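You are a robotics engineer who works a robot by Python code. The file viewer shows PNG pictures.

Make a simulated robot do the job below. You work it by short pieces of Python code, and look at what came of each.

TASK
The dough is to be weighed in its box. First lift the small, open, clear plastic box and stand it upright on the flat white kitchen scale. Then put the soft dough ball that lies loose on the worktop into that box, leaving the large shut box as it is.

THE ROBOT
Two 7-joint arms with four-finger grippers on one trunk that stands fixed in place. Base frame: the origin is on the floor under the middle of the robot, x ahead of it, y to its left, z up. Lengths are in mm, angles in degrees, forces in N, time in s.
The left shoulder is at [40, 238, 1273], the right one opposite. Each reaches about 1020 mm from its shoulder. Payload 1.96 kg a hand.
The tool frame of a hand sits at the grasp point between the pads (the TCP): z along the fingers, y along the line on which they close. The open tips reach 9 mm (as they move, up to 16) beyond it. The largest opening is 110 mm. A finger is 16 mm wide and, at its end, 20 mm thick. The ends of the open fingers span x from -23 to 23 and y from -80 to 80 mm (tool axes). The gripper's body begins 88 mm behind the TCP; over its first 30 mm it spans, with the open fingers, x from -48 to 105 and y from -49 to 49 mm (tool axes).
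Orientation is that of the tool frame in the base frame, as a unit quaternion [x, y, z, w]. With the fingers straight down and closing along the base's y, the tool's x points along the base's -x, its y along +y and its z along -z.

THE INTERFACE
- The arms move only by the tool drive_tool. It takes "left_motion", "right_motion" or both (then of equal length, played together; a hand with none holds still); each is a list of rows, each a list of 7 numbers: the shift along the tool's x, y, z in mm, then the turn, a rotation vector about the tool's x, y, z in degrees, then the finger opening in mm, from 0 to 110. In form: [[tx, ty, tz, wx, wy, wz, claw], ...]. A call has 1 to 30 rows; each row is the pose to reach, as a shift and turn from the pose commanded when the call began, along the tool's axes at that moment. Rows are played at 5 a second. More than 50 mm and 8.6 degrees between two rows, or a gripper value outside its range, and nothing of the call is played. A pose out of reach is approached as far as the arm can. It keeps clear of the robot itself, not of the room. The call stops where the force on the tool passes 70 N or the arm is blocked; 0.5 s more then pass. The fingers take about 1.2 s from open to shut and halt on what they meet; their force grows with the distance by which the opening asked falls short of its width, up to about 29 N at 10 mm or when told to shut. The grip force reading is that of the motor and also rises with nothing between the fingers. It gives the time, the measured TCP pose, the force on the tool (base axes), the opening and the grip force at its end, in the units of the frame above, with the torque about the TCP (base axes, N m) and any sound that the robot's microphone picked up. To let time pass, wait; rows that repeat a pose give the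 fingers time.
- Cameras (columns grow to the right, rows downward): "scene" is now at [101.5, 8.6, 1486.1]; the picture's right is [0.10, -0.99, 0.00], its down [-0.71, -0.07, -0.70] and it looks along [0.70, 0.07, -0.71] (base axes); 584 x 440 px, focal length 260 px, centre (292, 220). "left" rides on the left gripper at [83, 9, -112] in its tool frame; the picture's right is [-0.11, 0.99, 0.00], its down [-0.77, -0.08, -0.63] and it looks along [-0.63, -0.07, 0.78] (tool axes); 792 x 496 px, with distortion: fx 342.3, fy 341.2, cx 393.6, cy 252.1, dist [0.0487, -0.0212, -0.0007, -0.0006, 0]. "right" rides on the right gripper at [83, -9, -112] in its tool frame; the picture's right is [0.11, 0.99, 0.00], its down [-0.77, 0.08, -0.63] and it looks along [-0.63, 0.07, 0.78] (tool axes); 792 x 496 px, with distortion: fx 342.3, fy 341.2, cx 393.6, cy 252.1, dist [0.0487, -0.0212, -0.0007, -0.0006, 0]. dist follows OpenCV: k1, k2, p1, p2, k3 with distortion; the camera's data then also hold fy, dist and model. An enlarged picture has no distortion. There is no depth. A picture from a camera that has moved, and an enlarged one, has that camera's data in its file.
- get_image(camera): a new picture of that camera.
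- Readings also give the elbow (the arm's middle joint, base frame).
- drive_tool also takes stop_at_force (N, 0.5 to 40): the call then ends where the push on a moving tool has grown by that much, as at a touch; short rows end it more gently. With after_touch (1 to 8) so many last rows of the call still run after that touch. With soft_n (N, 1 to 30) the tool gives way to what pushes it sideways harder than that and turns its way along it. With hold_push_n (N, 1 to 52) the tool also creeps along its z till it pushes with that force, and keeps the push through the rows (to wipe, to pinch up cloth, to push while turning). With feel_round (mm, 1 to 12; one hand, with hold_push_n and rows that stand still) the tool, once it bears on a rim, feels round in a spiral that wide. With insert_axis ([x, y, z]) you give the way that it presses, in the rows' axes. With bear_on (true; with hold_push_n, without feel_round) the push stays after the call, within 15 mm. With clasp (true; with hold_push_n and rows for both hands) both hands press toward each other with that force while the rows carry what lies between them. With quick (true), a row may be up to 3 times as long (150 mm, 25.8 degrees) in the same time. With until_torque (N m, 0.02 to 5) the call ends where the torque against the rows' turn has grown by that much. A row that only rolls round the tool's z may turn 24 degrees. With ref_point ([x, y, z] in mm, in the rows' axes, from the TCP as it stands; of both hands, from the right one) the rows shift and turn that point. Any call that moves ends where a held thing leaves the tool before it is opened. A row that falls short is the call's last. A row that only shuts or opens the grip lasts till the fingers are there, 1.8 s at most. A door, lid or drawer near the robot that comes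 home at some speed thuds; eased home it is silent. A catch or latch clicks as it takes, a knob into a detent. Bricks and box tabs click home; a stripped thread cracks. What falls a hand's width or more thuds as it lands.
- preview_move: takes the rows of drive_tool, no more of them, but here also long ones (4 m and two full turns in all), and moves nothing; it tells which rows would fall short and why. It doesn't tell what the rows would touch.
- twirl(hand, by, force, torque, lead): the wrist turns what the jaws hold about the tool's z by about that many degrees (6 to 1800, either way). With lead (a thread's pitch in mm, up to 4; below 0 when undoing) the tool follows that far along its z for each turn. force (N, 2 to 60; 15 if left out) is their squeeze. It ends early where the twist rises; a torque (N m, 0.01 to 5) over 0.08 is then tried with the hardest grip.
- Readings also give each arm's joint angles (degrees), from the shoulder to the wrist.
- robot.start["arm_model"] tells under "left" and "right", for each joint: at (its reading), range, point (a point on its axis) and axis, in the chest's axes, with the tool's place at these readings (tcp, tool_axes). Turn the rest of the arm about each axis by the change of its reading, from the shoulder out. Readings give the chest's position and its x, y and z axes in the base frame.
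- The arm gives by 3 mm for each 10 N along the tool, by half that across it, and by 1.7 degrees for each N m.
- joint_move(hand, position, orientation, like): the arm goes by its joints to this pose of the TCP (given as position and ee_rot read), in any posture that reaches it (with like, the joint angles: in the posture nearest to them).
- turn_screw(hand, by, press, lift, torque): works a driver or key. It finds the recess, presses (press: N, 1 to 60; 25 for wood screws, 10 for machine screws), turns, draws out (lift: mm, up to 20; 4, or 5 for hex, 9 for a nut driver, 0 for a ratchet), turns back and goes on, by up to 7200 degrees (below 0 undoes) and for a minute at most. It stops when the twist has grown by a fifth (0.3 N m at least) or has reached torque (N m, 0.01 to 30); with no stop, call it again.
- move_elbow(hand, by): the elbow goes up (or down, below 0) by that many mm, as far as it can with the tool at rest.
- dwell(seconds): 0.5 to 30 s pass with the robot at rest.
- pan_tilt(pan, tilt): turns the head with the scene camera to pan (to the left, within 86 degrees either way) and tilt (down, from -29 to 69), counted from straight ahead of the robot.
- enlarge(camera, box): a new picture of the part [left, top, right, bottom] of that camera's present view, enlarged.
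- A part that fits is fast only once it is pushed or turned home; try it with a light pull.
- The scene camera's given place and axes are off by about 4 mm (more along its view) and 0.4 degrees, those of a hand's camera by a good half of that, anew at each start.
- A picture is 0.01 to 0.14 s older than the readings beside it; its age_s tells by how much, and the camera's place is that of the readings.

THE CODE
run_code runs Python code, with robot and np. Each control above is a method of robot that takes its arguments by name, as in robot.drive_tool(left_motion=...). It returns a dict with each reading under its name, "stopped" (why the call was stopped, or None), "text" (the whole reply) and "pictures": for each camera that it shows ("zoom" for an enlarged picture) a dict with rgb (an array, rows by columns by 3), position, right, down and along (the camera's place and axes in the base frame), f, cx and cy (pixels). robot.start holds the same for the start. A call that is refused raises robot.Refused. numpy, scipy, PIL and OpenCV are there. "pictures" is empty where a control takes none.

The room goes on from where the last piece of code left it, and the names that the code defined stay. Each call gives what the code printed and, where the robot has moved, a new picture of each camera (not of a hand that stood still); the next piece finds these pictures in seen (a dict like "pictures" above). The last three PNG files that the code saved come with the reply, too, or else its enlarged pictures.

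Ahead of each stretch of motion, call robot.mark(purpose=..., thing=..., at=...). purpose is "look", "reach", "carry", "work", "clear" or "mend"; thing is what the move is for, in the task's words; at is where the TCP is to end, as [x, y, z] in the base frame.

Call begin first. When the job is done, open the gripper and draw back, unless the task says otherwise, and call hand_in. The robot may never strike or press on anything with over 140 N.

Request:
begin()

```text
The code runs in /workdir/runs/start0.
clock: 0.0
left_position: [373.4, 243.8, 1248.8]
left_ee_rot: [-0.088, 0.996, 0.0, -0.001]
left_force: [-0.3, -0.1, 0.7]
left_wrist_torque: [-0.04, -0.06, 0.02]
left_width: 110.1
left_finger_force: 0.1
left_joint angles: [101.2, 50.7, -64.3, 131.9, -115.1, 141.1, -136.7]
left_elbow: [336.0, 562.7, 1345.9]
right_position: [429.4, -122.2, 1223.0]
right_ee_rot: [-0.086, 0.996, 0.0, 0.0]
right_force: [-0.4, -0.2, -0.4]
right_wrist_torque: [0.04, -0.01, 0.02]
right_width: 109.8
right_finger_force: 0.1
right_joint angles: [111.0, 35.0, -85.5, 122.8, -104.9, 115.6, -138.9]
right_elbow: [398.1, -467.9, 1412.4]
chest position: [0.3, -0.5, 1274.2]
chest axes: [[1.0, 0.0, 0.0], [0.0, 1.0, 0.0], [0.0, 0.0, 1.0]]
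head pan, tilt: [6.0, 45.3]
at 0 s; pictures: scene, right, left
```

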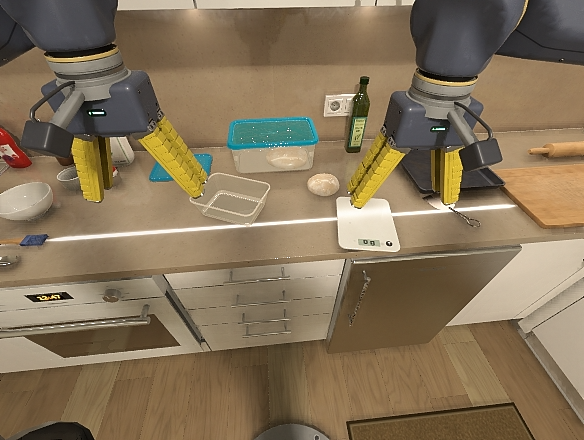

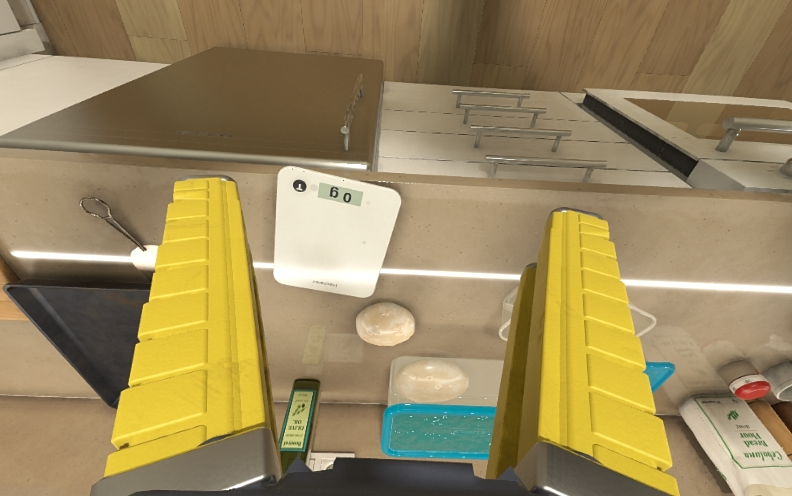

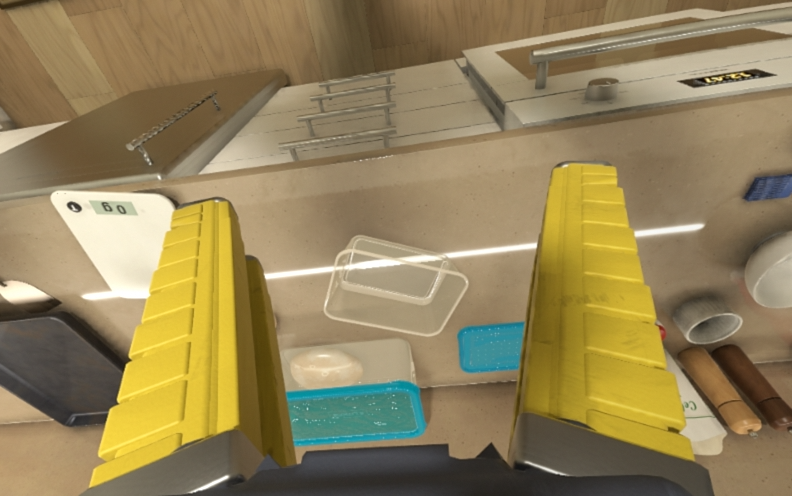

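```python
import numpy as np, cv2
from PIL import Image
S=robot.start
print(S.keys())
for k,p in S['pictures'].items():
    print(k,{a:(b if a!='rgb' else b.shape) for a,b in p.items()})
print(S['arm_model'])
z1=robot.enlarge(camera='scene',box=[180,150,290,240])
z2=robot.enlarge(camera='scene',box=[290,160,420,260])
z3=robot.enlarge(camera='left',box=[300,215,490,350])
for z in (z1,z2,z3):
    print({a:(b if a!='rgb' else b.shape) for a,b in z['pictures']['zoom'].items()})
```

```text
dict_keys(['stopped', 'text', 'clock', 'left_position', 'left_ee_rot', 'left_force', 'left_wrist_torque', 'left_width', 'left_finger_force', 'left_joint angles', 'left_elbow', 'right_position', 'right_ee_rot', 'right_force', 'right_wrist_torque', 'right_width', 'right_finger_force', 'right_joint angles', 'right_elbow', 'chest position', 'chest axes', 'head pan, tilt', 'pictures', 'arm_model'])
scene {'position': array([ 101.5,    8.6, 1486.1]), 'right': array([ 0.1044, -0.9945,  0.    ]), 'down': array([-0.7065, -0.0742, -0.7039]), 'along': array([ 0.7   ,  0.0735, -0.7103]), 'f': 260.2, 'cx': 292.0, 'cy': 220.0, 'age_s': 0.03, 'rgb': (440, 584, 3)}
right {'position': array([ 349.6, -147.8, 1334.3]), 'right': array([-0.274 ,  0.9617,  0.0016]), 'down': array([0.7487, 0.2122, 0.628 ]), 'along': array([ 0.6036,  0.1733, -0.7782]), 'f': 342.3, 'cx': 393.6, 'cy': 252.1, 'fy': 341.2, 'dist': array([ 0.0487, -0.0212, -0.0007, -0.0006,  0.    ]), 'model': 'radial', 'age_s': 0.037, 'rgb': (496, 792, 3)}
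left {'position': array([ 290.6,  239.3, 1361. ]), 'right': array([-0.0671,  0.9977, -0.001 ]), 'down': array([0.7751, 0.0528, 0.6296]), 'along': array([ 0.6282,  0.0414, -0.777 ]), 'f': 342.3, 'cx': 393.6, 'cy': 252.1, 'fy': 341.2, 'dist': array([ 0.0487, -0.0212, -0.0007, -0.0006,  0.    ]), 'model': 'radial', 'age_s': 0.031, 'rgb': (496, 792, 3)}
{'left': {'at': [101.21, 50.68, -64.28, 131.94, -115.05, 141.13, -136.65], 'range': [[-66.0, 170.0], [-23.0, 147.0], [-147.0, 147.0], [2.0, 144.0], [-164.0, 164.0], [-164.0, 164.0], [-172.0, 172.0]], 'point': [[40.0, 161.1, 0.0], [40.0, 238.3, 0.0], [122.5, 341.0, 16.4], [334.9, 561.8, 73.1], [366.7, 464.7, 125.4], [373.8, 244.7, 203.6], [373.8, 244.7, 148.6]], 'axis': [[0.0, -1.0, 0.0], [-0.1945, 0.0, 0.9809], [-0.6215, -0.7737, -0.1232], [0.5045, -0.275, -0.8185], [-0.0304, 0.9417, -0.3351], [0.4767, 0.724, 0.4986], [0.0009, 0.0016, 1.0]], 'slides': [False, False, False, False, False, False, False], 'tcp': [373.7, 244.4, -24.2], 'tool_axes': [[-0.9849, -0.1733, 0.0011], [-0.1733, 0.9849, -0.0014], [-0.0009, -0.0016, -1.0]]}, 'right': {'at': [111.04, 35.02, -85.52, 122.77, -104.89, 115.57, -138.88], 'range': [[-66.0, 170.0], [-23.0, 147.0], [-147.0, 147.0], [2.0, 144.0], [-164.0, 164.0], [-164.0, 164.0], [-172.0, 172.0]], 'point': [[40.0, -161.1, 0.0], [40.0, -238.3, 0.0], [141.5, -314.5, 39.0], [395.0, -465.2, 139.3], [426.6, -357.0, 160.7], [429.3, -124.1, 178.2], [429.3, -124.0, 123.2]], 'axis': [[0.0, -1.0, 0.0], [0.3589, 0.0, -0.9334], [0.7644, -0.5738, 0.294], [-0.3997, -0.064, 0.9144], [0.0117, 0.9971, 0.0749], [-0.6722, 0.547, -0.4989], [-0.0007, 0.0014, -1.0]], 'slides': [False, False, False, False, False, False, False], 'tcp': [429.2, -123.8, -49.7], 'tool_axes': [[-0.9855, -0.1697, 0.0005], [-0.1697, 0.9855, 0.0015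], [-0.0007, 0.0014, -1.0]]}}
{'position': array([ 101.5,    8.6, 1486.1]), 'right': array([ 0.1044, -0.9945,  0.    ]), 'down': array([-0.7065, -0.0742, -0.7039]), 'along': array([ 0.7   ,  0.0735, -0.7103]), 'f': 1272.1, 'cx': 570.7, 'cy': 342.2, 'age_s': 0.03, 'rgb': (440, 584, 3)}
{'position': array([ 101.5,    8.6, 1486.1]), 'right': array([ 0.1044, -0.9945,  0.    ]), 'down': array([-0.7065, -0.0742, -0.7039]), 'along': array([ 0.7   ,  0.0735, -0.7103]), 'f': 1144.9, 'cx': 14.8, 'cy': 264.0, 'age_s': 0.03, 'rgb': (440, 584, 3)}
{'position': array([ 290.6,  239.3, 1361. ]), 'right': array([-0.0671,  0.9977, -0.001 ]), 'down': array([0.7751, 0.0528, 0.6296]), 'along': array([ 0.6282,  0.0414, -0.777 ]), 'f': 1262.9, 'cx': 390.6, 'cy': 137.1, 'age_s': 0.031, 'rgb': (498, 792, 3)}
at 0 s; pictures: 002_zoom.png, 003_zoom.png, 004_zoom.png
```

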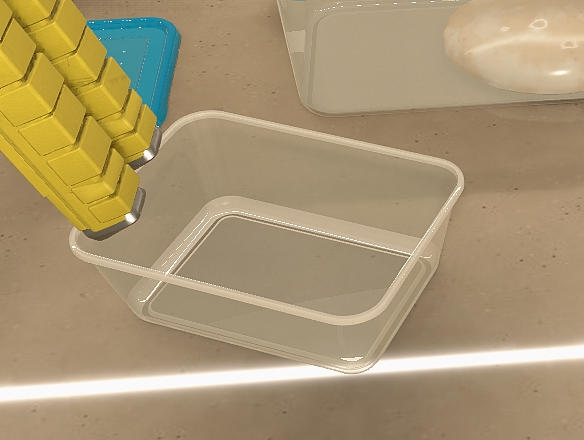

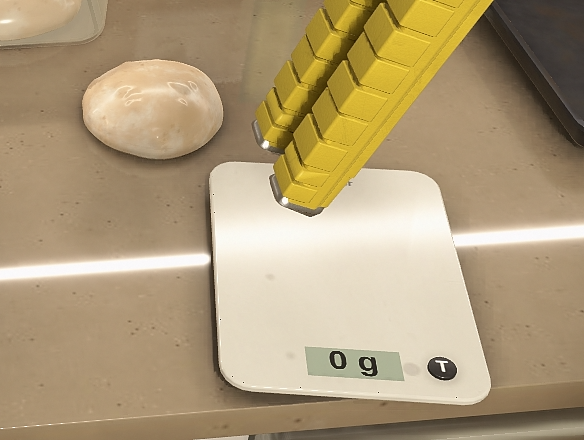

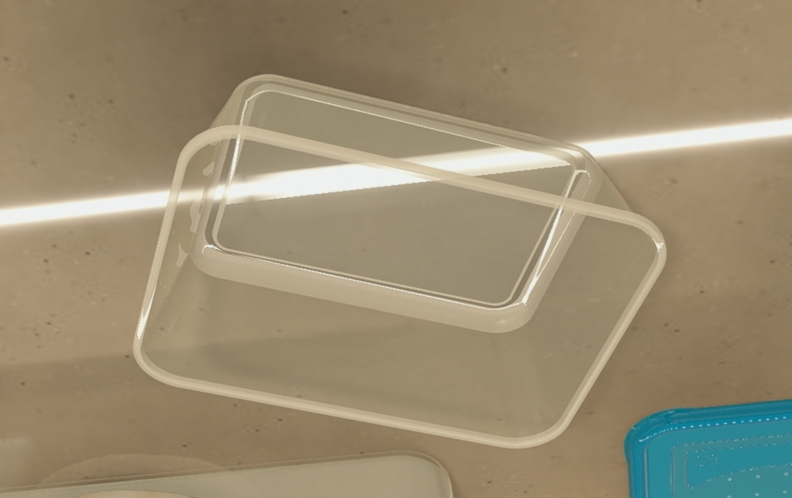

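```python
Z1,Z2,Z3=[z['pictures']['zoom'] for z in (z1,z2,z3)]
Z4=robot.enlarge(camera='right',box=[230,155,450,305])['pictures']['zoom']
Z5=robot.enlarge(camera='right',box=[320,280,460,365])['pictures']['zoom']
Z6=robot.enlarge(camera='left',box=[30,175,230,310])['pictures']['zoom']
def ray(p,u,v):
    if 'dist' in p and p['dist'] is not None:
        K=np.array([[p['f'],0,p['cx']],[0,p['fy'],p['cy']],[0,0,1]])
        x,y=cv2.undistortPoints(np.array([[[u,v]]],float),K,np.array(p['dist']))[0,0]
    else:
        x=(u-p['cx'])/p['f'];y=(v-p['cy'])/p.get('fy',p['f'])
    d=p['right']*x+p['down']*y+p['along']
    return np.array(p['position']),d/np.linalg.norm(d)
def proj(p,P):
    P=np.atleast_2d(P)-p['position']
    c=np.stack([P@p['right'],P@p['down'],P@p['along']],1)
    K=np.array([[p['f'],0,p['cx']],[0,p.get('fy',p['f']),p['cy']],[0,0,1]])
    d=np.array(p['dist']) if p.get('dist') is not None else np.zeros(5)
    return cv2.projectPoints(c,np.zeros(3),np.zeros(3),K,d)[0][:,0]
def tri(*obs):
    A=np.zeros((3,3));b=np.zeros(3);rs=[]
    for p,u,v in obs:
        o,d=ray(p,u,v);M=np.eye(3)-np.outer(d,d);A+=M;b+=M@o;rs.append((o,M))
    X=np.linalg.solve(A,b)
    return X.round(1),[round(float(np.linalg.norm(M@(X-o))),1) for o,M in rs]
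def onz(p,u,v,z):
    o,d=ray(p,u,v);return o+d*(z-o[2])/d[2]
for z in (Z4,Z5,Z6): print({a:(b if a!='rgb' else b.shape) for a,b in z.items()})
```

```text
{'position': array([ 349.6, -147.8, 1334.3]), 'right': array([-0.274 ,  0.9617,  0.0016]), 'down': array([0.7487, 0.2122, 0.628 ]), 'along': array([ 0.6036,  0.1733, -0.7782]), 'f': 1137.6, 'cx': 571.2, 'cy': 322.0, 'age_s': 0.037, 'rgb': (498, 792, 3)}
{'position': array([ 349.6, -147.8, 1334.3]), 'right': array([-0.274 ,  0.9617,  0.0016]), 'down': array([0.7487, 0.2122, 0.628 ]), 'along': array([ 0.6036,  0.1733, -0.7782]), 'f': 1941.0, 'cx': 416.1, 'cy': -149.7, 'age_s': 0.037, 'rgb': (498, 792, 3)}
{'position': array([ 290.6,  239.3, 1361. ]), 'right': array([-0.0671,  0.9977, -0.001 ]), 'down': array([0.7751, 0.0528, 0.6296]), 'along': array([ 0.6282,  0.0414, -0.777 ]), 'f': 1274.2, 'cx': 1353.7, 'cy': 284.1, 'age_s': 0.031, 'rgb': (498, 792, 3)}
at 0 s; pictures: 005_zoom.png, 006_zoom.png, 007_zoom.png
```

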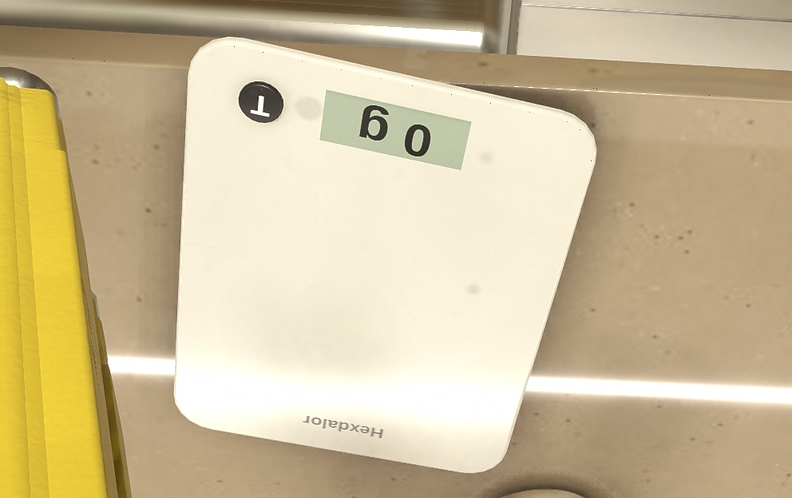

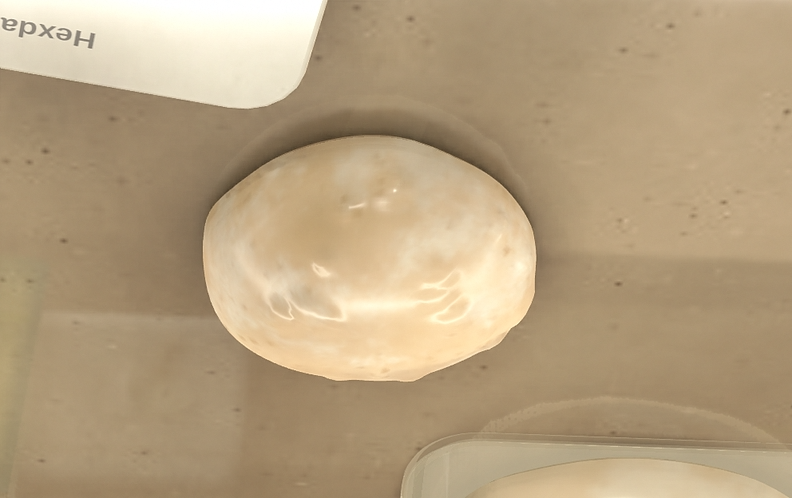

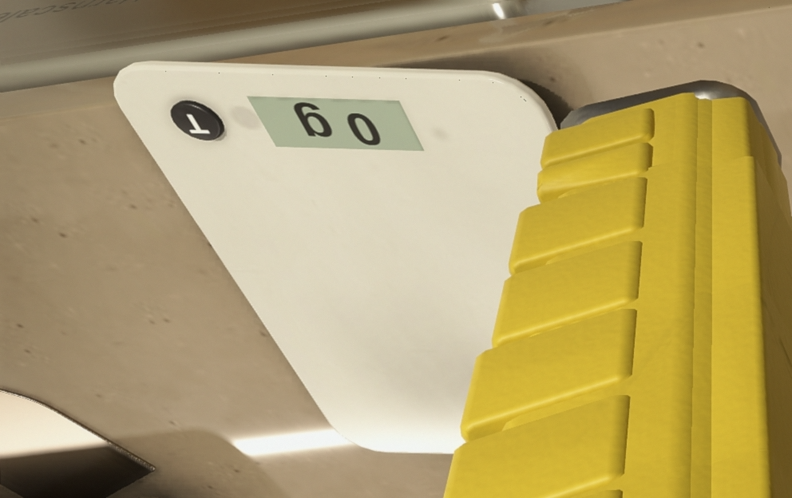

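```python
for n,a,b,c in [('TL',(305,347),(462,169),(424,151)),('TR',(399,351),(320,140),(276,146)),('BR',(404,381),(326,90),(247,96)),('BL',(309,375),(471,121),(400,100))]:
    print(n,tri((Z2,*a),(Z4,*b),(Z6,*c)),tri((Z4,*b),(Z6,*c)))
print('spot',tri((Z2,270,276),(Z4,473,289)))
print('dough',tri((Z2,152,110),(Z5,370,258)))
# box rim corners
for n,a,b in [('far-right',(459,169),(143,368)),('near-right',(372,318),(196,143)),('near-left',(77,250),(655,228)),('far-left',(190,117),(553,436))]:
    print(n,tri((Z1,*a),(Z3,*b)))
for n,a,b in [('b near-right',(365,371),(250,79)),('b near-left',(134,311),(590,152)),('b far-left',(221,214),(511,303))]:
    print(n,tri((Z1,*a),(Z3,*b)))
```

```text
TL (array([ 603.3, -124.8,  920. ]), [3.3, 2.2, 1.3]) (array([ 602.8, -122.7,  920.7]), [0.4, 0.4])
TR (array([ 605.5, -184.6,  920.2]), [3.6, 2.5, 1.5]) (array([ 604.7, -182.2,  921. ]), [0.7, 0.7])
BR (array([ 582.1, -185.4,  919.4]), [3.1, 2.4, 1.1]) (array([ 581.4, -183.1,  920.6]), [0.8, 0.8])
BL (array([ 580.4, -126. ,  919. ]), [3.2, 2.1, 1.5]) (array([ 580. , -124. ,  919.3]), [0.7, 0.7])
spot (array([ 653.6, -105.8,  933.4]), [0.7, 0.7])
dough (array([836.4, -24. , 925.1]), [0.6, 0.6])
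far-right (array([760.6, 152.5, 967.7]), [3.0, 3.0])
near-right (array([622. , 181.3, 963.7]), [1.4, 1.4])
near-left (array([659.2, 376.6, 963.8]), [3.9, 3.9])
far-left (array([821.6, 358.8, 950.3]), [3.7, 3.7])
b near-right (array([637.6, 197. , 898.9]), [2.5, 2.5])
b near-left (array([662.6, 355.2, 910.1]), [4.1, 4.1])
b far-left (array([780.3, 334.9, 896.4]), [4.0, 4.0])
at 0 s; pictures: none, as the robot has not moved
```

```python
def rect(p,x0,x1,y0,y1,z,s=3):
    # picture: up = +x, right = -y
    xs=np.arange(x1,x0,-1/s);ys=np.arange(y1,y0,-1/s)
    X,Y=np.meshgrid(xs,ys,indexing='ij')
    uv=proj(p,np.stack([X.ravel(),Y.ravel(),np.full(X.size,z)],1)).reshape(X.shape+(2,)).astype(np.float32)
    return cv2.remap(np.ascontiguousarray(p['rgb']),uv[...,0],uv[...,1],cv2.INTER_CUBIC)
a=rect(Z1,590,850,120,410,963,2);b=rect(Z3,590,850,120,410,963,2)
c=rect(Z1,590,850,120,410,900,2);d=rect(Z3,590,850,120,410,900,2)
Image.fromarray(np.vstack([np.hstack([a,b]),np.hstack([c,d])])).save('r1.png')
```

```text
at 0 s; pictures: r1.png
```

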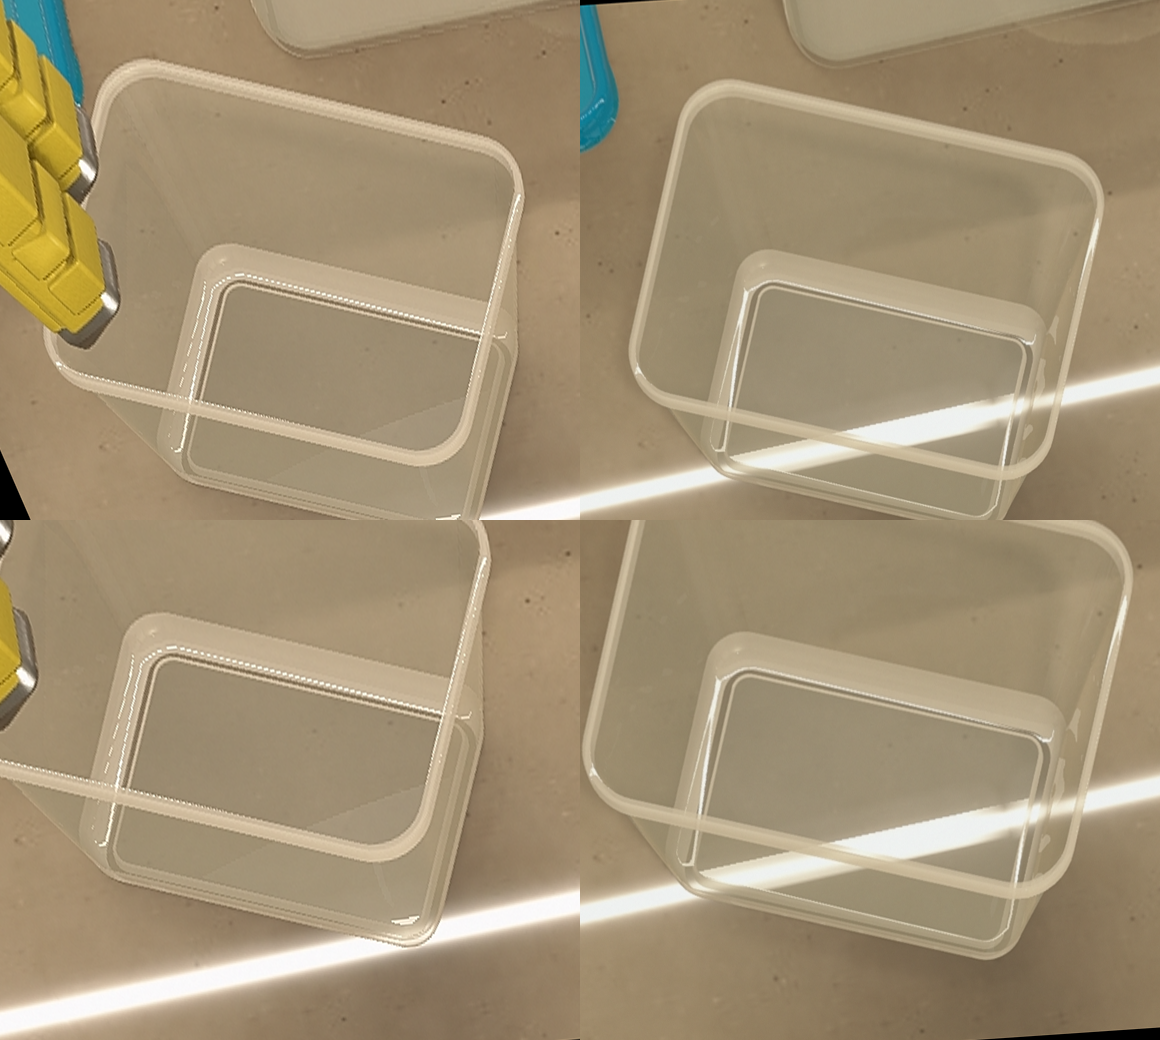

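```python
a=rect(Z2,550,920,-270,60,920,1.6);b=rect(Z4,550,920,-270,60,920,1.6)
b2=rect(Z5,550,920,-270,60,920,1.6); b=np.where(b2.sum(2,keepdims=True)>0,b2,b)
Image.fromarray(np.hstack([a,b])).save('r2.png')
P=S['pictures']
a=rect(P['scene'],520,1200,-600,700,900,0.8)
Image.fromarray(a).save('r3.png')
```

```text
at 0 s; pictures: r2.png, r3.png
```

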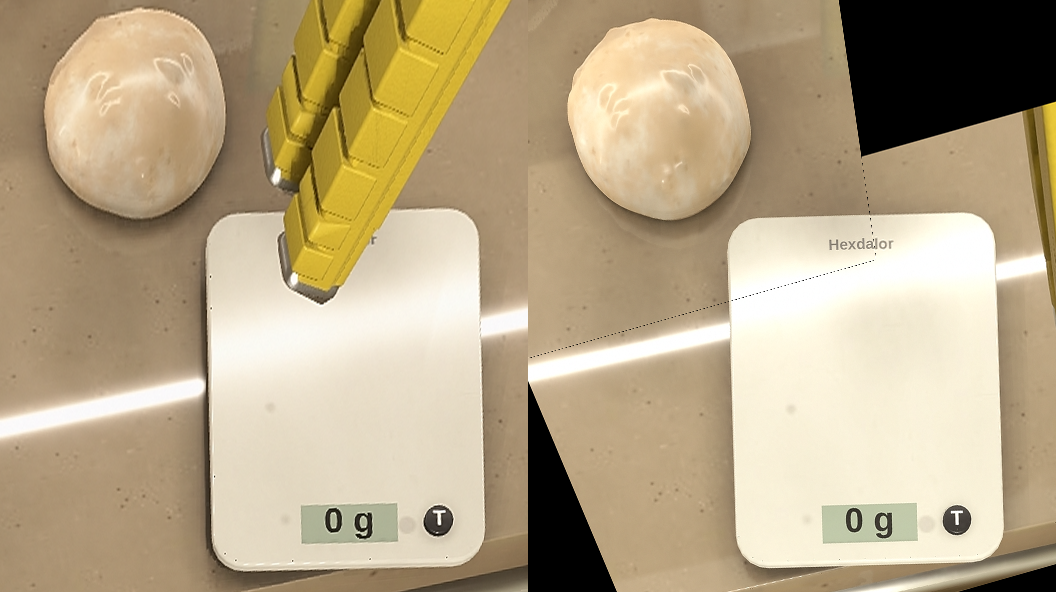

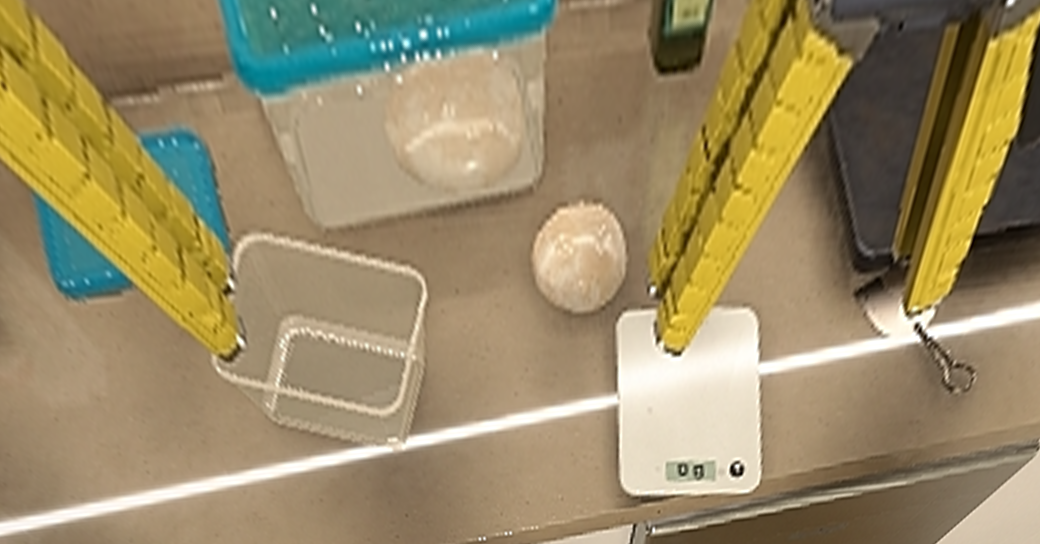

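```python
def zoom_at(cam,p,X,half):
    uv=proj(p,X)[0];h,w=p['rgb'].shape[:2];hy=half*h/w
    box=[max(0,uv[0]-half),max(0,uv[1]-hy),min(w,uv[0]+half),min(h,uv[1]+hy)]
    return robot.enlarge(camera=cam,box=[int(round(x)) for x in box])['pictures']['zoom']
def hp(im):
    g=cv2.cvtColor(im,cv2.COLOR_RGB2GRAY).astype(np.float32)
    return np.clip(cv2.GaussianBlur(g,(0,0),1.5)-cv2.medianBlur(cv2.cvtColor(im,cv2.COLOR_RGB2GRAY),21).astype(np.float32),-25,2)
def match(pa,pb,X,r=30,m=16,s=2.5):
    x,y,z=X
    A=hp(rect(pa,x-r,x+r,y-r,y+r,z,s));B=hp(rect(pb,x-r-m,x+r+m,y-r-m,y+r+m,z,s))
    R=cv2.matchTemplate(B,A,cv2.TM_CCOEFF_NORMED);_,mx,_,(j,i)=cv2.minMaxLoc(R)
    return np.array([x+m-i/s,y+m-j/s,z]),mx
M=[]
for X,cams in [((610,-10),'srl'),((600,80),'srl'),((570,170),'sl'),((560,300),'sl'),((540,420),'sl'),((660,450),'sl'),((760,70),'sr'),((810,110),'srl'),((670,-290),'srl'),((900,-140),'sr'),((560,-0+130),'srl'),((730,20),'sr')]:
    X=np.array([*X,900.]);nm={'s':'scene','r':'right','l':'left'}
    zs={c:zoom_at(nm[c],P[nm[c]],X,50 if c=='s' else 70) for c in cams}
    for c in cams[1:]:
        Y,mx=match(zs['s'],zs[c],X);print(X,c,(Y-X).round(1),round(mx,2));M.append((X,c,Y,mx))
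Z7=robot.enlarge(camera='right',box=[480,260,680,380])['pictures']['zoom']
Image.fromarray(Z7['rgb']).save('z7.png')
```

```text
[610. -10. 900.] r [-1.2  4.   0. ] 0.91
[610. -10. 900.] l [  5.6 -10.4   0. ] 0.08
[600.  80. 900.] r [-1.6  2.4  0. ] 0.85
[600.  80. 900.] l [-4.  2.  0.] 0.83
[570. 170. 900.] l [-4.8  1.2  0. ] 0.73
[560. 300. 900.] l [-6.  0.  0.] 0.84
[540. 420. 900.] l [-7.2 -1.2  0. ] 0.88
[660. 450. 900.] l [-8.8  0.   0. ] 0.61
[760.  70. 900.] r [-3.6  4.   0. ] 0.88
[810. 110. 900.] r [-4.4  4.   0. ] 0.88
[810. 110. 900.] l [-5.6  4.4  0. ] 0.74
[ 670. -290.  900.] r [0. 8. 0.] 0.2
[ 670. -290.  900.] l [-0.4  4.8  0. ] 0.43
[ 900. -140.  900.] r [-11.2  10.8   0. ] 0.15
[560. 130. 900.] r [-1.2  1.2  0. ] 0.13
[560. 130. 900.] l [-4.4  1.2  0. ] 0.54
[730.  20. 900.] r [-3.2  4.4  0. ] 0.75
at 0 s; pictures: z7.png
```

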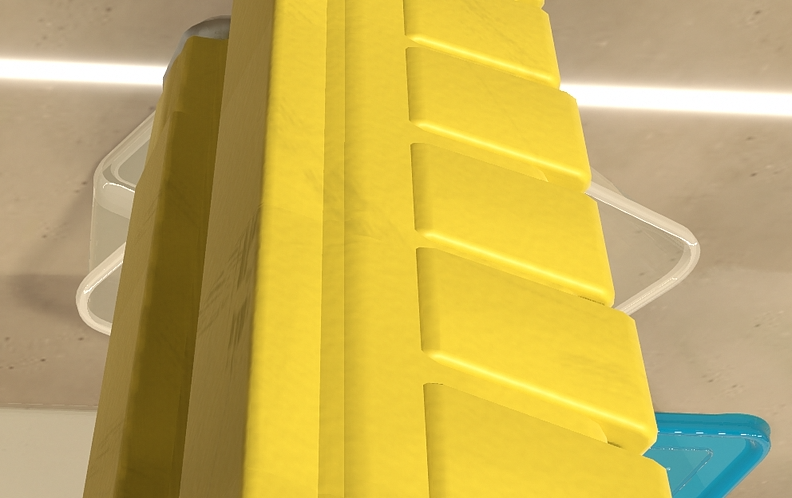

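```python
from scipy.optimize import least_squares
from scipy.spatial.transform import Rotation as Rot
def adj(p,c):
    q=dict(p);R=Rot.from_rotvec(np.radians(c[3:]))
    q['position']=p['position']+c[:3]
    for k in('right','down','along'):q[k]=R.apply(p[k])
    return q
disp=[((305,347),(462,169),(424,151)),((399,351),(320,140),(276,146)),((404,381),(326,90),(247,96)),((309,375),(471,121),(400,100))]
def res(v):
    C={'s':v[0:6],'r':v[6:12],'l':v[12:18]};zt,zs=v[18:20];r=[]
    for X,c,Y,mx in M:
        if mx<0.5: continue
        pa=P['scene'];pb=P[nm[c]]
        A=onz(adj(pa,C['s']),*proj(pa,X)[0],zt);B=onz(adj(pb,C[c]),*proj(pb,Y)[0],zt)
        r+=list((A-B)[:2]/0.5)
    for a,b,c in disp:
        A=onz(adj(Z2,C['s']),*a,zs);B=onz(adj(Z4,C['r']),*b,zs);D=onz(adj(Z6,C['l']),*c,zs)
        r+=list((A-B)[:2]/0.8)+list((D-B)[:2]/0.8)
    r+=list(v[:6]/[3,3,3,.25,.25,.25])+list(v[6:12]/[1.7,1.7,1.7,.15,.15,.15])+list(v[12:18]/[1.7,1.7,1.7,.15,.15,.15])
    return np.array(r)
o=least_squares(res,np.r_[np.zeros(18),900,920]);v=o.x
print(v.round(2),np.sqrt(np.diag(np.linalg.inv(o.jac.T@o.jac)))[-2:],o.cost)
C={'s':v[0:6],'r':v[6:12],'l':v[12:18]};ZT,ZS=v[18:]
A1,A2,A3,A4,A5,A7=adj(Z1,C['s']),adj(Z2,C['s']),adj(Z3,C['l']),adj(Z4,C['r']),adj(Z5,C['r']),adj(Z7,C['r'])
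def rr(cx,cy,yaw,L,W,r,z,n=12):
    pts=[]
    for sx,sy,a0 in[(1,1,0),(-1,1,90),(-1,-1,180),(1,-1,270)]:
        for a in np.radians(np.linspace(a0,a0+90,n)):
            pts.append([sx*(W/2-r)+r*np.cos(a),sy*(L/2-r)+r*np.sin(a)])
    pts=np.array(pts);c,s=np.cos(np.radians(yaw)),np.sin(np.radians(yaw))
    return np.c_[pts@np.array([[c,s],[-s,c]])+[cx,cy],np.full(len(pts),z)]
def sdf(X,cx,cy,yaw,L,W,r):
    c,s=np.cos(np.radians(yaw)),np.sin(np.radians(yaw));d=X[:2]-[cx,cy]
    q=np.abs([c*d[0]+s*d[1],-s*d[0]+c*d[1]])-[W/2-r,L/2-r]
    return np.linalg.norm(np.maximum(q,0))+min(max(q),0)-r
rim=[(A1,[(250,122),(330,139),(420,157),(459,178),(430,231),(400,281),(350,320),(280,308),(200,287),(110,263),(73,243),(176,128),(207,115)]),
     (A3,[(300,146),(450,178),(600,211),(660,252),(620,331),(580,400),(520,442),(400,422),(250,394),(139,345),(158,262),(176,190),(230,132)]),
     (A7,[(640,211),(694,248),(650,293),(81,303),(105,268)])]
def res2(q): return np.array([sdf(onz(p,u,w,q[6]),*q[:6]) for p,l in rim for u,w in l])
o=least_squares(res2,[712,265,-12,218,160,22,963]);print(o.x.round(1),o.fun.round(1));BX=o.x
def draw(p,curves,name=None):
    im=np.ascontiguousarray(p['rgb']).copy()
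    for c in curves: cv2.polylines(im,[(proj(p,c)*16).astype(np.int32)],True,(255,0,0),1,cv2.LINE_AA,4)
    if name: Image.fromarray(im).save(name)
    return im
cs=[rr(*BX),rr(*BX[:3],180,125,16,ZT+2)]
draw(A1,cs,'a.png');draw(A3,cs,'b.png');
```

```text
[ 1.3500e+00 -3.5000e-01 -4.8800e+00 -2.0000e-02 -1.0000e-02  4.7000e-01
 -1.8400e+00 -9.4000e-01  1.6900e+00 -0.0000e+00  1.0000e-02  3.0000e-02
  1.4000e+00  1.0500e+00 -1.2000e-01  5.0000e-02 -1.0000e-02 -1.1000e-01
  8.9954e+02  9.1798e+02] [3.42825122 3.55702441] 9.554486704710623
[705.9 267.6 -12.5 209.8 157.5  24.4 968. ] [-0.5 -0.3  1.  -0.3 -0.8  0.6  0.   1.3  0.6 -0.5 -0.2 -2.1 -0.6 -0.9
 -0.3 -0.1 -0.6  0.5  1.   0.1  0.1 -0.1 -0.2 -0.  -0.2  0.  -0.4  0.9
  1.   0.8  0.1]
at 0 s; pictures: a.png, b.png
```

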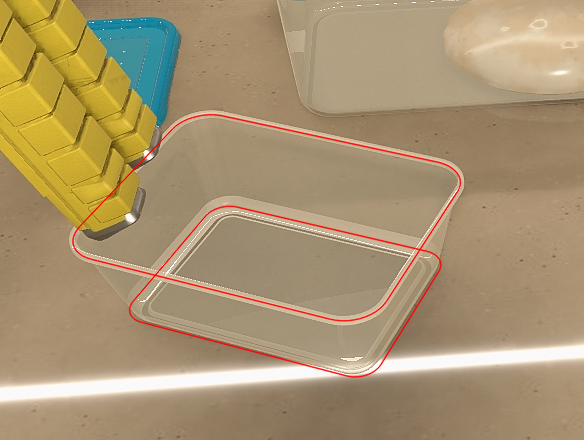

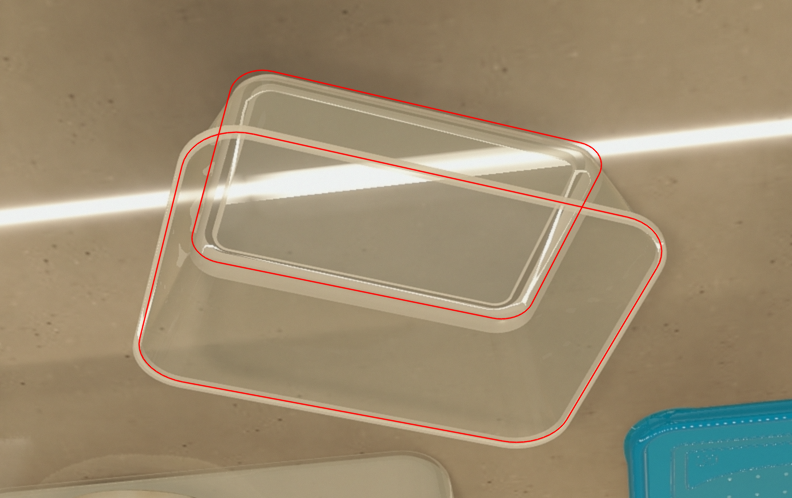

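```python
G1=robot.enlarge(camera='scene',box=[10,50,230,215])['pictures']['zoom']
G2=robot.enlarge(camera='scene',box=[330,70,520,215])['pictures']['zoom']
G3=robot.enlarge(camera='scene',box=[215,70,385,200])['pictures']['zoom']
```

```text
at 0 s; pictures: 038_zoom.png, 039_zoom.png, 040_zoom.png
```

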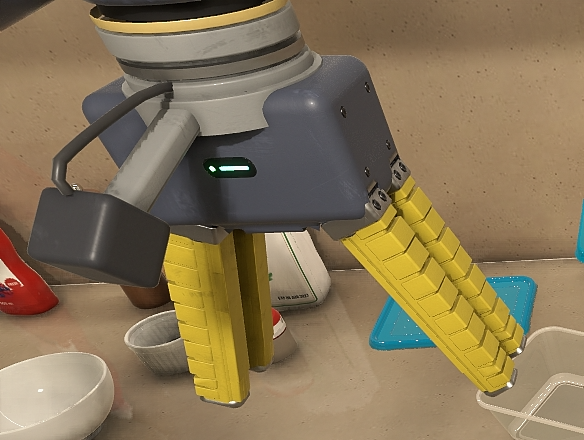

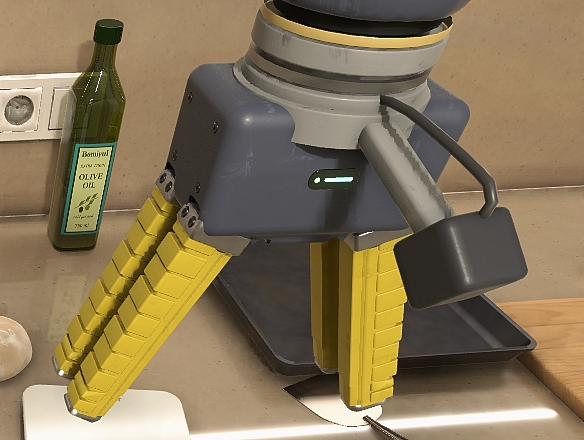

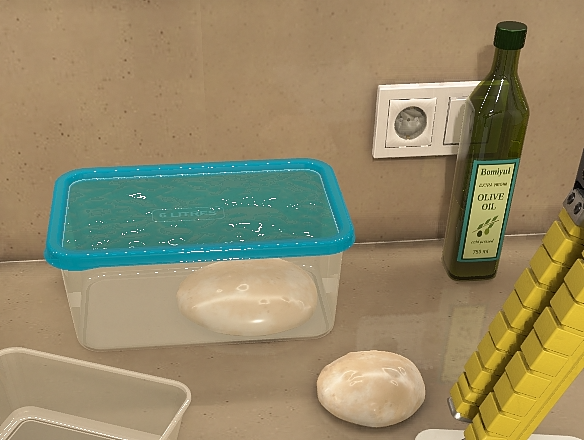

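```python
np.set_printoptions(suppress=True,precision=2,linewidth=160)
def pose(s,h): return np.array(s[h+'_position']),Rot.from_quat(s[h+'_ee_rot'])
p0,R0=pose(S,'right')
for n,uv in [('tip in',(229,180)),('tip out',(174,181)),('base in',(262,424)),('base out',(107,456)),('tip in2',(560,210)),('tip out2',(608,222)),('base in2',(537,440)),('base out2',(672,470))]:
    o,d=ray(P['right'],*uv);o=R0.inv().apply(o-p0);d=R0.inv().apply(d);print(n,o+d*(23-o[0])/d[0])
AG=adj(G3,C['s'])
print('big box bottom',onz(AG,325,336,900),onz(AG,85,349,900),'bottle',onz(AG,470,279,900),'wall',onz(AG,400,241,900),onz(AG,20,261,900))
print('lid corner',tri((AG,352,240),(adj(P['right'],C['r']),386,407),))
print('lid corner l',tri((AG,49,257),(adj(P['left'],C['l']),416,385),))
# dough silhouettes
s2=[(82,108),(88,87),(105,73),(125,63),(155,60),(187,65),(208,79),(220,98),(223,117),(212,139),(190,153),(158,159),(122,153),(95,136)]
s5=[(203,245),(211,208),(250,176),(300,148),(365,135),(420,143),(480,170),(520,205),(536,260),(527,312),(500,344),(455,363),(412,381),(340,379),(280,366),(235,337),(210,295)]
def ellres(q):
    c=q[:3];a,b,yaw=q[3:6];h=c[2]-ZT+3
    T=np.diag([1/a,1/b,1/h])@Rot.from_euler('z',-yaw,degrees=True).as_matrix();r=[]
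    for p,l in((A2,s2),(A5,s5)):
        for u,w in l:
            o,d=ray(p,u,w);o=T@(o-c);d=T@d;d/=np.linalg.norm(d)
            r.append((np.linalg.norm(o-d*(o@d))-1)*50)
    return np.r_[r,(a-b)/5]
o=least_squares(ellres,[836,-24,922,54,55,0]);print(o.x,o.fun)
def ori(yaw,tilt=0,roll=0):
    # fingers down, tilt: tips lean ahead; roll about heading
    return Rot.from_euler('z',yaw,degrees=True)*Rot.from_euler('x',roll,degrees=True)*Rot.from_euler('y',180-tilt,degrees=True)
def row(p0,R0,p,R,w): return [*map(float,R0.inv().apply(np.array(p)-p0)),*map(float,(R0.inv()*R).as_rotvec(degrees=True)),float(w)]
for t in (5,10,13,16,20):
    print(t,robot.preview_move(right_motion=[row(p0,R0,[800,-30,1020],ori(15,t),110),row(p0,R0,[836,-22,918],ori(15,t),110)])['text'])
```

```text
tip in [ 23.   -60.89  -4.84]
tip out [ 23.   -76.4   -9.01]
base in [ 23.   -26.93 -84.56]
base out [ 23.  -47.5 -89.9]
tip in2 [23.   55.56 -4.4 ]
tip out2 [23.   70.6  -9.96]
base in2 [ 23.    19.71 -85.08]
base out2 [ 23.    41.62 -88.7 ]
big box bottom [959.99  35.49 900.  ] [903.64 303.61 900.  ] bottle [1104.94 -136.76  900.  ] wall [1191.31  -49.19  900.  ] [1083.89  436.26  900.  ]
lid corner (array([ 966.6,   13.2, 1015. ]), [2.7, 2.7])
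lid corner l (array([ 894.7,  322. , 1016. ]), [2.4, 2.4])
[852.86 -19.75 913.35  61.2   57.15   1.75] [ 0.53 -0.07 -1.93 -0.77 -0.62  1.61  0.29 -1.29 -0.91 -0.28  0.23  0.87  1.44  1.29 -0.19  1.71 -0.43  0.13  0.5  -0.79 -1.89 -1.24 -1.43  1.08  1.86 -0.78
  1.25 -0.76  0.53  0.47 -0.81  0.81]
5 right hand would fall short: row 1, 2 (row 1: joint 7 at its end (1 is at the shoulder); short by 57.0 mm and 1.0 degrees; no clear posture reaches the last pose from here; it does with the tool turned by [8.0, -29.0, 0.0] degrees about the base axes)
10 right hand would fall short: row 1, 2 (row 1: joint 7 at its end (1 is at the shoulder); short by 17.0 mm and 0.0 degrees; no clear posture reaches the last pose from here; it does with the tool turned by [8.0, -29.0, 0.0] degrees about the base axes)
13 right hand would fall short: row 2 (row 2: joint 7 at its end (1 is at the shoulder); short by 83.0 mm and 0.0 degrees; another posture of the arm reaches the last pose)
16 right hand would fall short: row 2 (row 2: joint 7 at its end (1 is at the shoulder); short by 33.0 mm and 0.0 degrees; another posture of the arm reaches the last pose)
20 every row is in reach
at 0 s; pictures: scene
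```

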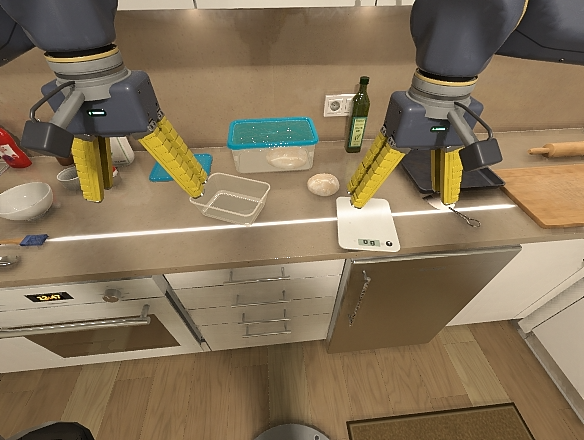

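```python
ST=dict(S)
pL,RL=pose(S,'left')
ub=np.array([np.sin(np.radians(12.5)),np.cos(np.radians(12.5)),0])
gp=np.array([BX[0],BX[1],945])+98*ub
Rg=ori(-12.5,0,-12)
pre=gp-Rg.apply([0,0,70])
Rp=ori(1,0,-12)
pp=np.array([692,-151+98,964.])
print(gp,pre)
print(robot.preview_move(left_motion=[row(pL,RL,pre,Rg,40),row(pL,RL,gp,Rg,40),row(pL,RL,gp+[0,0,70],Rg,0),row(pL,RL,pp+[0,0,50],Rp,0),row(pL,RL,pp,Rp,0)])['text'])
G4=robot.enlarge(camera='scene',box=[100,0,440,160])['pictures']['zoom']
Image.fromarray(G4['rgb']).save('g4.png')
```

```text
[727.1  363.26 945.  ] [ 730.25  377.47 1013.47]
left hand would fall short: row 1, 2, 3, 4 (row 1: joint 7 at its end (1 is at the shoulder); short by 157.0 mm and 10.0 degrees; another posture of the arm reaches the last pose)
at 0 s; pictures: scene, g4.png
```

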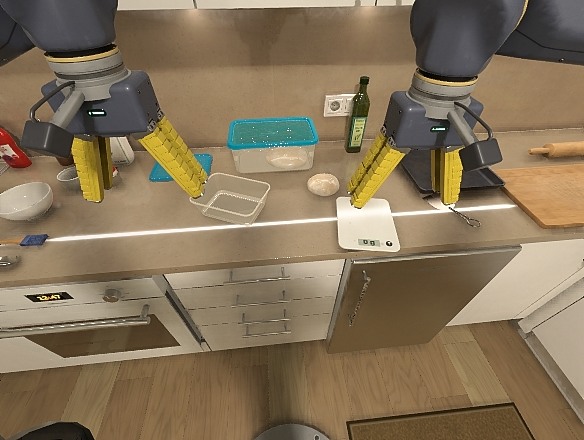

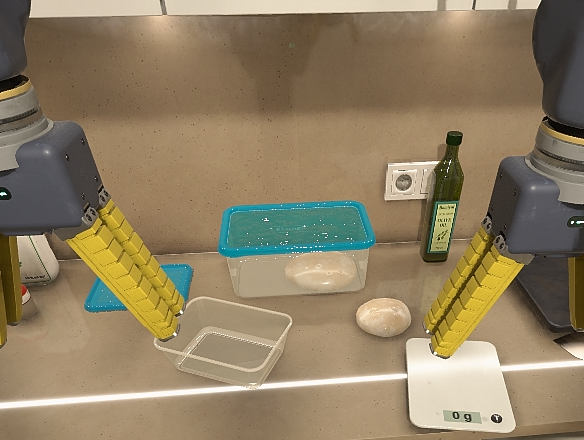

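```python
AM=S['arm_model'];CH=np.array([0,0,1273.5])
def fk(h,q,full=False):
    m=AM[h];R=np.eye(3);t=np.zeros(3);pts=[];axs=[]
    for i in range(7):
        a=np.array(m['axis'][i]);a=a/np.linalg.norm(a);p=np.array(m['point'][i])
        pts.append(R@p+t+CH);axs.append(R@a)
        Ri=cv2.Rodrigues(a*np.radians(q[i]-m['at'][i]))[0]
        t=t+R@(p-Ri@p);R=R@Ri
    pos=R@np.array(m['tcp'])+t+CH;Rt=R@np.array(m['tool_axes']).T
    return (pos,Rt,np.array(pts),np.array(axs)) if full else (pos,Rt)
def ik(h,p,R,q0,it=60):
    q=np.array(q0,float);rg=np.array(AM[h]['range']);Rm=R.as_matrix()
    for _ in range(it):
        pos,Rt,pts,axs=fk(h,q,True)
        e=np.r_[(p-pos)/300,cv2.Rodrigues(Rm@Rt.T)[0].ravel()]
        if np.linalg.norm(e)<1e-3: return q,True
        J=np.vstack([np.cross(axs,pos-pts).T/300,axs.T])
        dq=np.degrees(J.T@np.linalg.solve(J@J.T+1e-3*np.eye(6),e));dq*=min(1,15/np.abs(dq).max())
        q=np.clip(q+dq,rg[:,0],rg[:,1])
    return q,False
rng=np.random.default_rng(0)
def sols(h,p,R,n=40):
    rg=np.array(AM[h]['range']);out=[]
    for _ in range(n):
        q,ok=ik(h,np.array(p,float),R,rng.uniform(rg[:,0],rg[:,1]))
        if ok: out.append(q)
    return out
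q0=np.array(S['left_joint angles'])
L=sols('left',gp,Rg,150)
L.sort(key=lambda q:np.linalg.norm(q-q0))
for q in L[:25]: print(q.round(0),fk('left',q,True)[2][3].round(0))
```

```text
[  62.   31.  -40.   56. -164.  129.  134.] [ 398.  445. 1114.]
[  62.   31.  -40.   56. -164.  129.  134.] [ 398.  445. 1114.]
[  62.   31.  -40.   56. -164.  129.  134.] [ 398.  445. 1114.]
[  62.   31.  -40.   56. -164.  129.  134.] [ 398.  445. 1114.]
[  63.   32.  -43.   56. -160.  127.  136.] [ 398.  451. 1120.]
[  67.   34.  -55.   56. -145.  118.  143.] [ 398.  466. 1144.]
[  71.   36.  -65.   56. -134.  111.  148.] [ 399.  476. 1166.]
[  71.   36.  -65.   56. -134.  111.  148.] [ 399.  476. 1166.]
[  75.   38.  -76.   56. -124.  105.  151.] [ 401.  482. 1188.]
[  89.   37. -109.   56.  -92.   87.  156.] [ 412.  480. 1259.]
[ 60.   1.  32.  56.  89. 162.  71.] [ 437.  265. 1078.]
[ 61.   0.  34.  56.  88. 161.  71.] [ 439.  260. 1080.]
[ 102.   28. -147.   56.  -52.   70.  150.] [ 434.  433. 1331.]
[ 102.   28. -147.   56.  -52.   70.  150.] [ 434.  433. 1331.]
[ 102.   28. -147.   56.  -52.   70.  150.] [ 434.  433. 1331.]
[ 102.   28. -147.   56.  -52.   70.  150.] [ 434.  433. 1331.]
[ 60.   1.  32.  56.  89. 162.  71.] [ 437.  264. 1078.]
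[ 60.   1.  32.  56.  89. 162.  71.] [ 437.  265. 1078.]
[ 60.   1.  32.  56.  89. 162.  71.] [ 437.  265. 1078.]
[ 60.   1.  32.  56.  89. 162.  71.] [ 437.  265. 1078.]
[ 63.  -2.  41.  56.  85. 155.  72.] [ 445.  243. 1092.]
[ 99.  -4. 134.  56. -93. -84. -31.] [ 482.  233. 1318.]
[100.  -2. 139.  56. -99. -81. -31.] [ 480.  243. 1328.]
[ 102.    1.  147.   56. -109.  -76.  -29.] [ 478.  262. 1341.]
[ 92.  -9. 115.  56. -70. -97. -29.] [ 482.  202. 1273.]
at 0 s; pictures: none, as the robot has not moved
```

```python
def nvec(yaw): return np.array([-np.cos(np.radians(yaw)),-np.sin(np.radians(yaw)),0])
gp=np.array([BX[0],BX[1],948])+72.5*nvec(-12.5)
Rg=ori(77.5,0,-13);pre=gp-Rg.apply([0,0,70])
Rp=ori(91,0,-13);pp=np.array([681,-151,966.])+72.5*nvec(1)
print(gp,pre,pp)
print(robot.preview_move(left_motion=[row(pL,RL,pre,Rg,40),row(pL,RL,gp,Rg,40),row(pL,RL,gp+[0,0,70],Rg,0),row(pL,RL,pp+[0,0,50],Rp,0),row(pL,RL,pp,Rp,0),row(pL,RL,pp-Rp.apply([0,0,60]),Rp,30)])['text'])
from scipy.spatial.transform import Slerp
def track(h,q,wps,n=10):
    p,R=fk(h,q);R=Rot.from_matrix(R)
    for p2,R2 in wps:
        sl=Slerp([0,1],Rot.concatenate([R,R2]));okk=True
        for s in np.linspace(0,1,n+1)[1:]:
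            q,ok=ik(h,p+(np.array(p2)-p)*s,sl(s),q);okk&=ok
        p,R=np.array(p2),R2;f=fk(h,q,True)[2];print(okk,q.round(0),'elbow',f[3].round(0),'wrist',f[5].round(0))
    return q
track('left',q0,[(pre,Rg),(gp,Rg),(gp+[0,0,70],Rg),(pp+[0,0,50],Rp),(pp,Rp)])
pR,RR=pose(S,'right')
for sg in (1,-1):
  for t in (14,16,18,20):
    Rd=ori(195,-t)
    print(sg,t,robot.preview_move(right_motion=[row(pR,RR,[620,-80,1150],ori(10+sg*90),110),row(pR,RR,[810,-30,1020],Rd,110),row(pR,RR,[845,-22,916],Rd,110)])['text'])
```

```text
[635.11 283.28 948.  ] [ 619.74  286.69 1016.21] [ 608.51 -152.27  966.  ]
every row is in reach
True [  67.   48.  -62.  106. -149.  115.  -89.] elbow [ 341.  545. 1164.] wrist [ 570.  298. 1238.]
True [  61.   45.  -62.  101. -151.  108.  -88.] elbow [ 338.  532. 1125.] wrist [ 585.  294. 1170.]
True [  68.   46.  -63.  103. -149.  115.  -90.] elbow [ 351.  536. 1165.] wrist [ 585.  294. 1240.]
True [  76.   -4.  -75.   80. -164.  125.  -55.] elbow [ 467.  174. 1173.] wrist [ 557. -153. 1238.]
True [  72.   -4.  -77.   78. -164.  119.  -53.] elbow [ 460.  175. 1144.] wrist [ 557. -153. 1188.]
1 14 right hand would fall short: row 1, 2 (row 1: joint 7 at its end (1 is at the shoulder); short by 138.0 mm and 59.0 degrees; another posture of the arm reaches the last pose)
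1 16 right hand would fall short: row 1, 2 (row 1: joint 7 at its end (1 is at the shoulder); short by 138.0 mm and 59.0 degrees; another posture of the arm reaches the last pose)
1 18 right hand would fall short: row 1, 2 (row 1: joint 7 at its end (1 is at the shoulder); short by 138.0 mm and 59.0 degrees; another posture of the arm reaches the last pose)
1 20 right hand would fall short: row 1, 2 (row 1: joint 7 at its end (1 is at the shoulder); short by 138.0 mm and 59.0 degrees; another posture of the arm reaches the last pose)
-1 14 every row is in reach
-1 16 every row is in reach
-1 18 every row is in reach
-1 20 every row is in reach
at 0 s; pictures: scene
```

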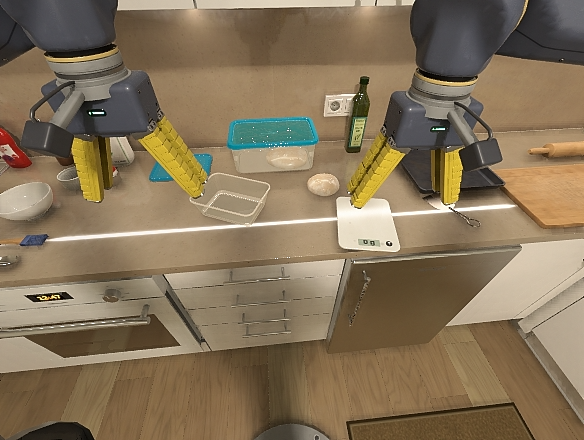

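```python
from scipy.ndimage import gaussian_filter1d
def plan(h,wps,vmax=44,wmax=7.8,n=None,blend=0.0,ramp=0.25):
    """wps: list of (pos,Rot,width); smooth eased rows from the present pose"""
    p0,R0=pose(ST,h);ps=np.array([p0]+[w[0] for w in wps],float);Rs=Rot.concatenate([R0]+[w[1] for w in wps])
    ws=np.array([WID[h]]+[w[2] for w in wps],float)
    cost=np.maximum(np.linalg.norm(np.diff(ps,axis=0),axis=1)/vmax,np.degrees((Rs[:-1].inv()*Rs[1:]).magnitude())/wmax)+1e-6
    k=np.r_[0,np.cumsum(cost)];T=k[-1];k=k/T
    if n is None: n=max(2,int(np.ceil(T/(1-ramp))))
    t=np.linspace(0,1,1001);vel=np.minimum(1,np.minimum(t,1-t)/ramp);s=np.cumsum(vel);s/=s[-1]
    s=np.interp(np.linspace(0,1,n+1)[1:],t,s)
    D=np.stack([np.interp(t,k,ps[:,i]) for i in range(3)],1)
    if blend:
        E=np.vstack([2*D[0]-D[:0:-1],D,2*D[-1]-D[-2::-1]]);D=gaussian_filter1d(E,blend*1000,axis=0)[1000:2001]
    pos=np.stack([np.interp(s,t,D[:,i]) for i in range(3)],1);sl=Slerp(k,Rs)
    return [row(p0,R0,pos[i],sl(min(s[i],1)),np.clip(np.interp(s[i],k,ws),0,110)) for i in range(n)],pos
WID={'left':110,'right':110}
def drive(**kw):
    r=robot.drive_tool(**kw);ST.update(r)
    for h in('left','right'):
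        if h+'_motion' in kw: WID[h]=kw[h+'_motion'][-1][6]
    print(r['text']);return r
pre=gp-Rg.apply([0,0,60])
rows,pos=plan('left',[(pre-Rg.apply([0,0,50]),Rg,36),(pre,Rg,36)],blend=0.05)
print(len(rows),robot.preview_move(left_motion=rows)['text'])
robot.mark(purpose='reach',thing='small open clear plastic box',at=gp.tolist())
r=drive(left_motion=rows)
```

```text
14 every row is in reach
clock: 3.3
left_position: [621.9, 288.8, 1005.9]
left_ee_rot: [-0.622, 0.775, -0.088, 0.07]
left_force: [-0.2, 0.4, -0.4]
left_wrist_torque: [-0.01, -0.01, -0.03]
left_width: 37.5
left_finger_force: 3.4
left_joint angles: [66.8, 47.7, -63.3, 104.9, -148.1, 112.9, -88.6]
left_elbow: [340.7, 546.9, 1159.9]
right_position: [429.4, -122.1, 1223.0]
right_ee_rot: [-0.086, 0.996, 0.0, 0.0]
right_force: [-0.4, 0.4, 0.9]
right_wrist_torque: [0.0, -0.01, -0.02]
right_width: 109.8
right_finger_force: 0.0
right_joint angles: [111.0, 35.0, -85.5, 122.8, -104.9, 115.6, -138.9]
right_elbow: [398.1, -467.9, 1412.4]
left joints allow a turn about the tool's z of: [100.0, -270.0]
chest position: [0.3, -0.4, 1274.2]
chest axes: [[1.0, 0.0, 0.0], [0.0, 1.0, -0.0001], [0.0, 0.0001, 1.0]]
head pan, tilt: [6.0, 45.3]
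at 3 s; pictures: scene, left
```

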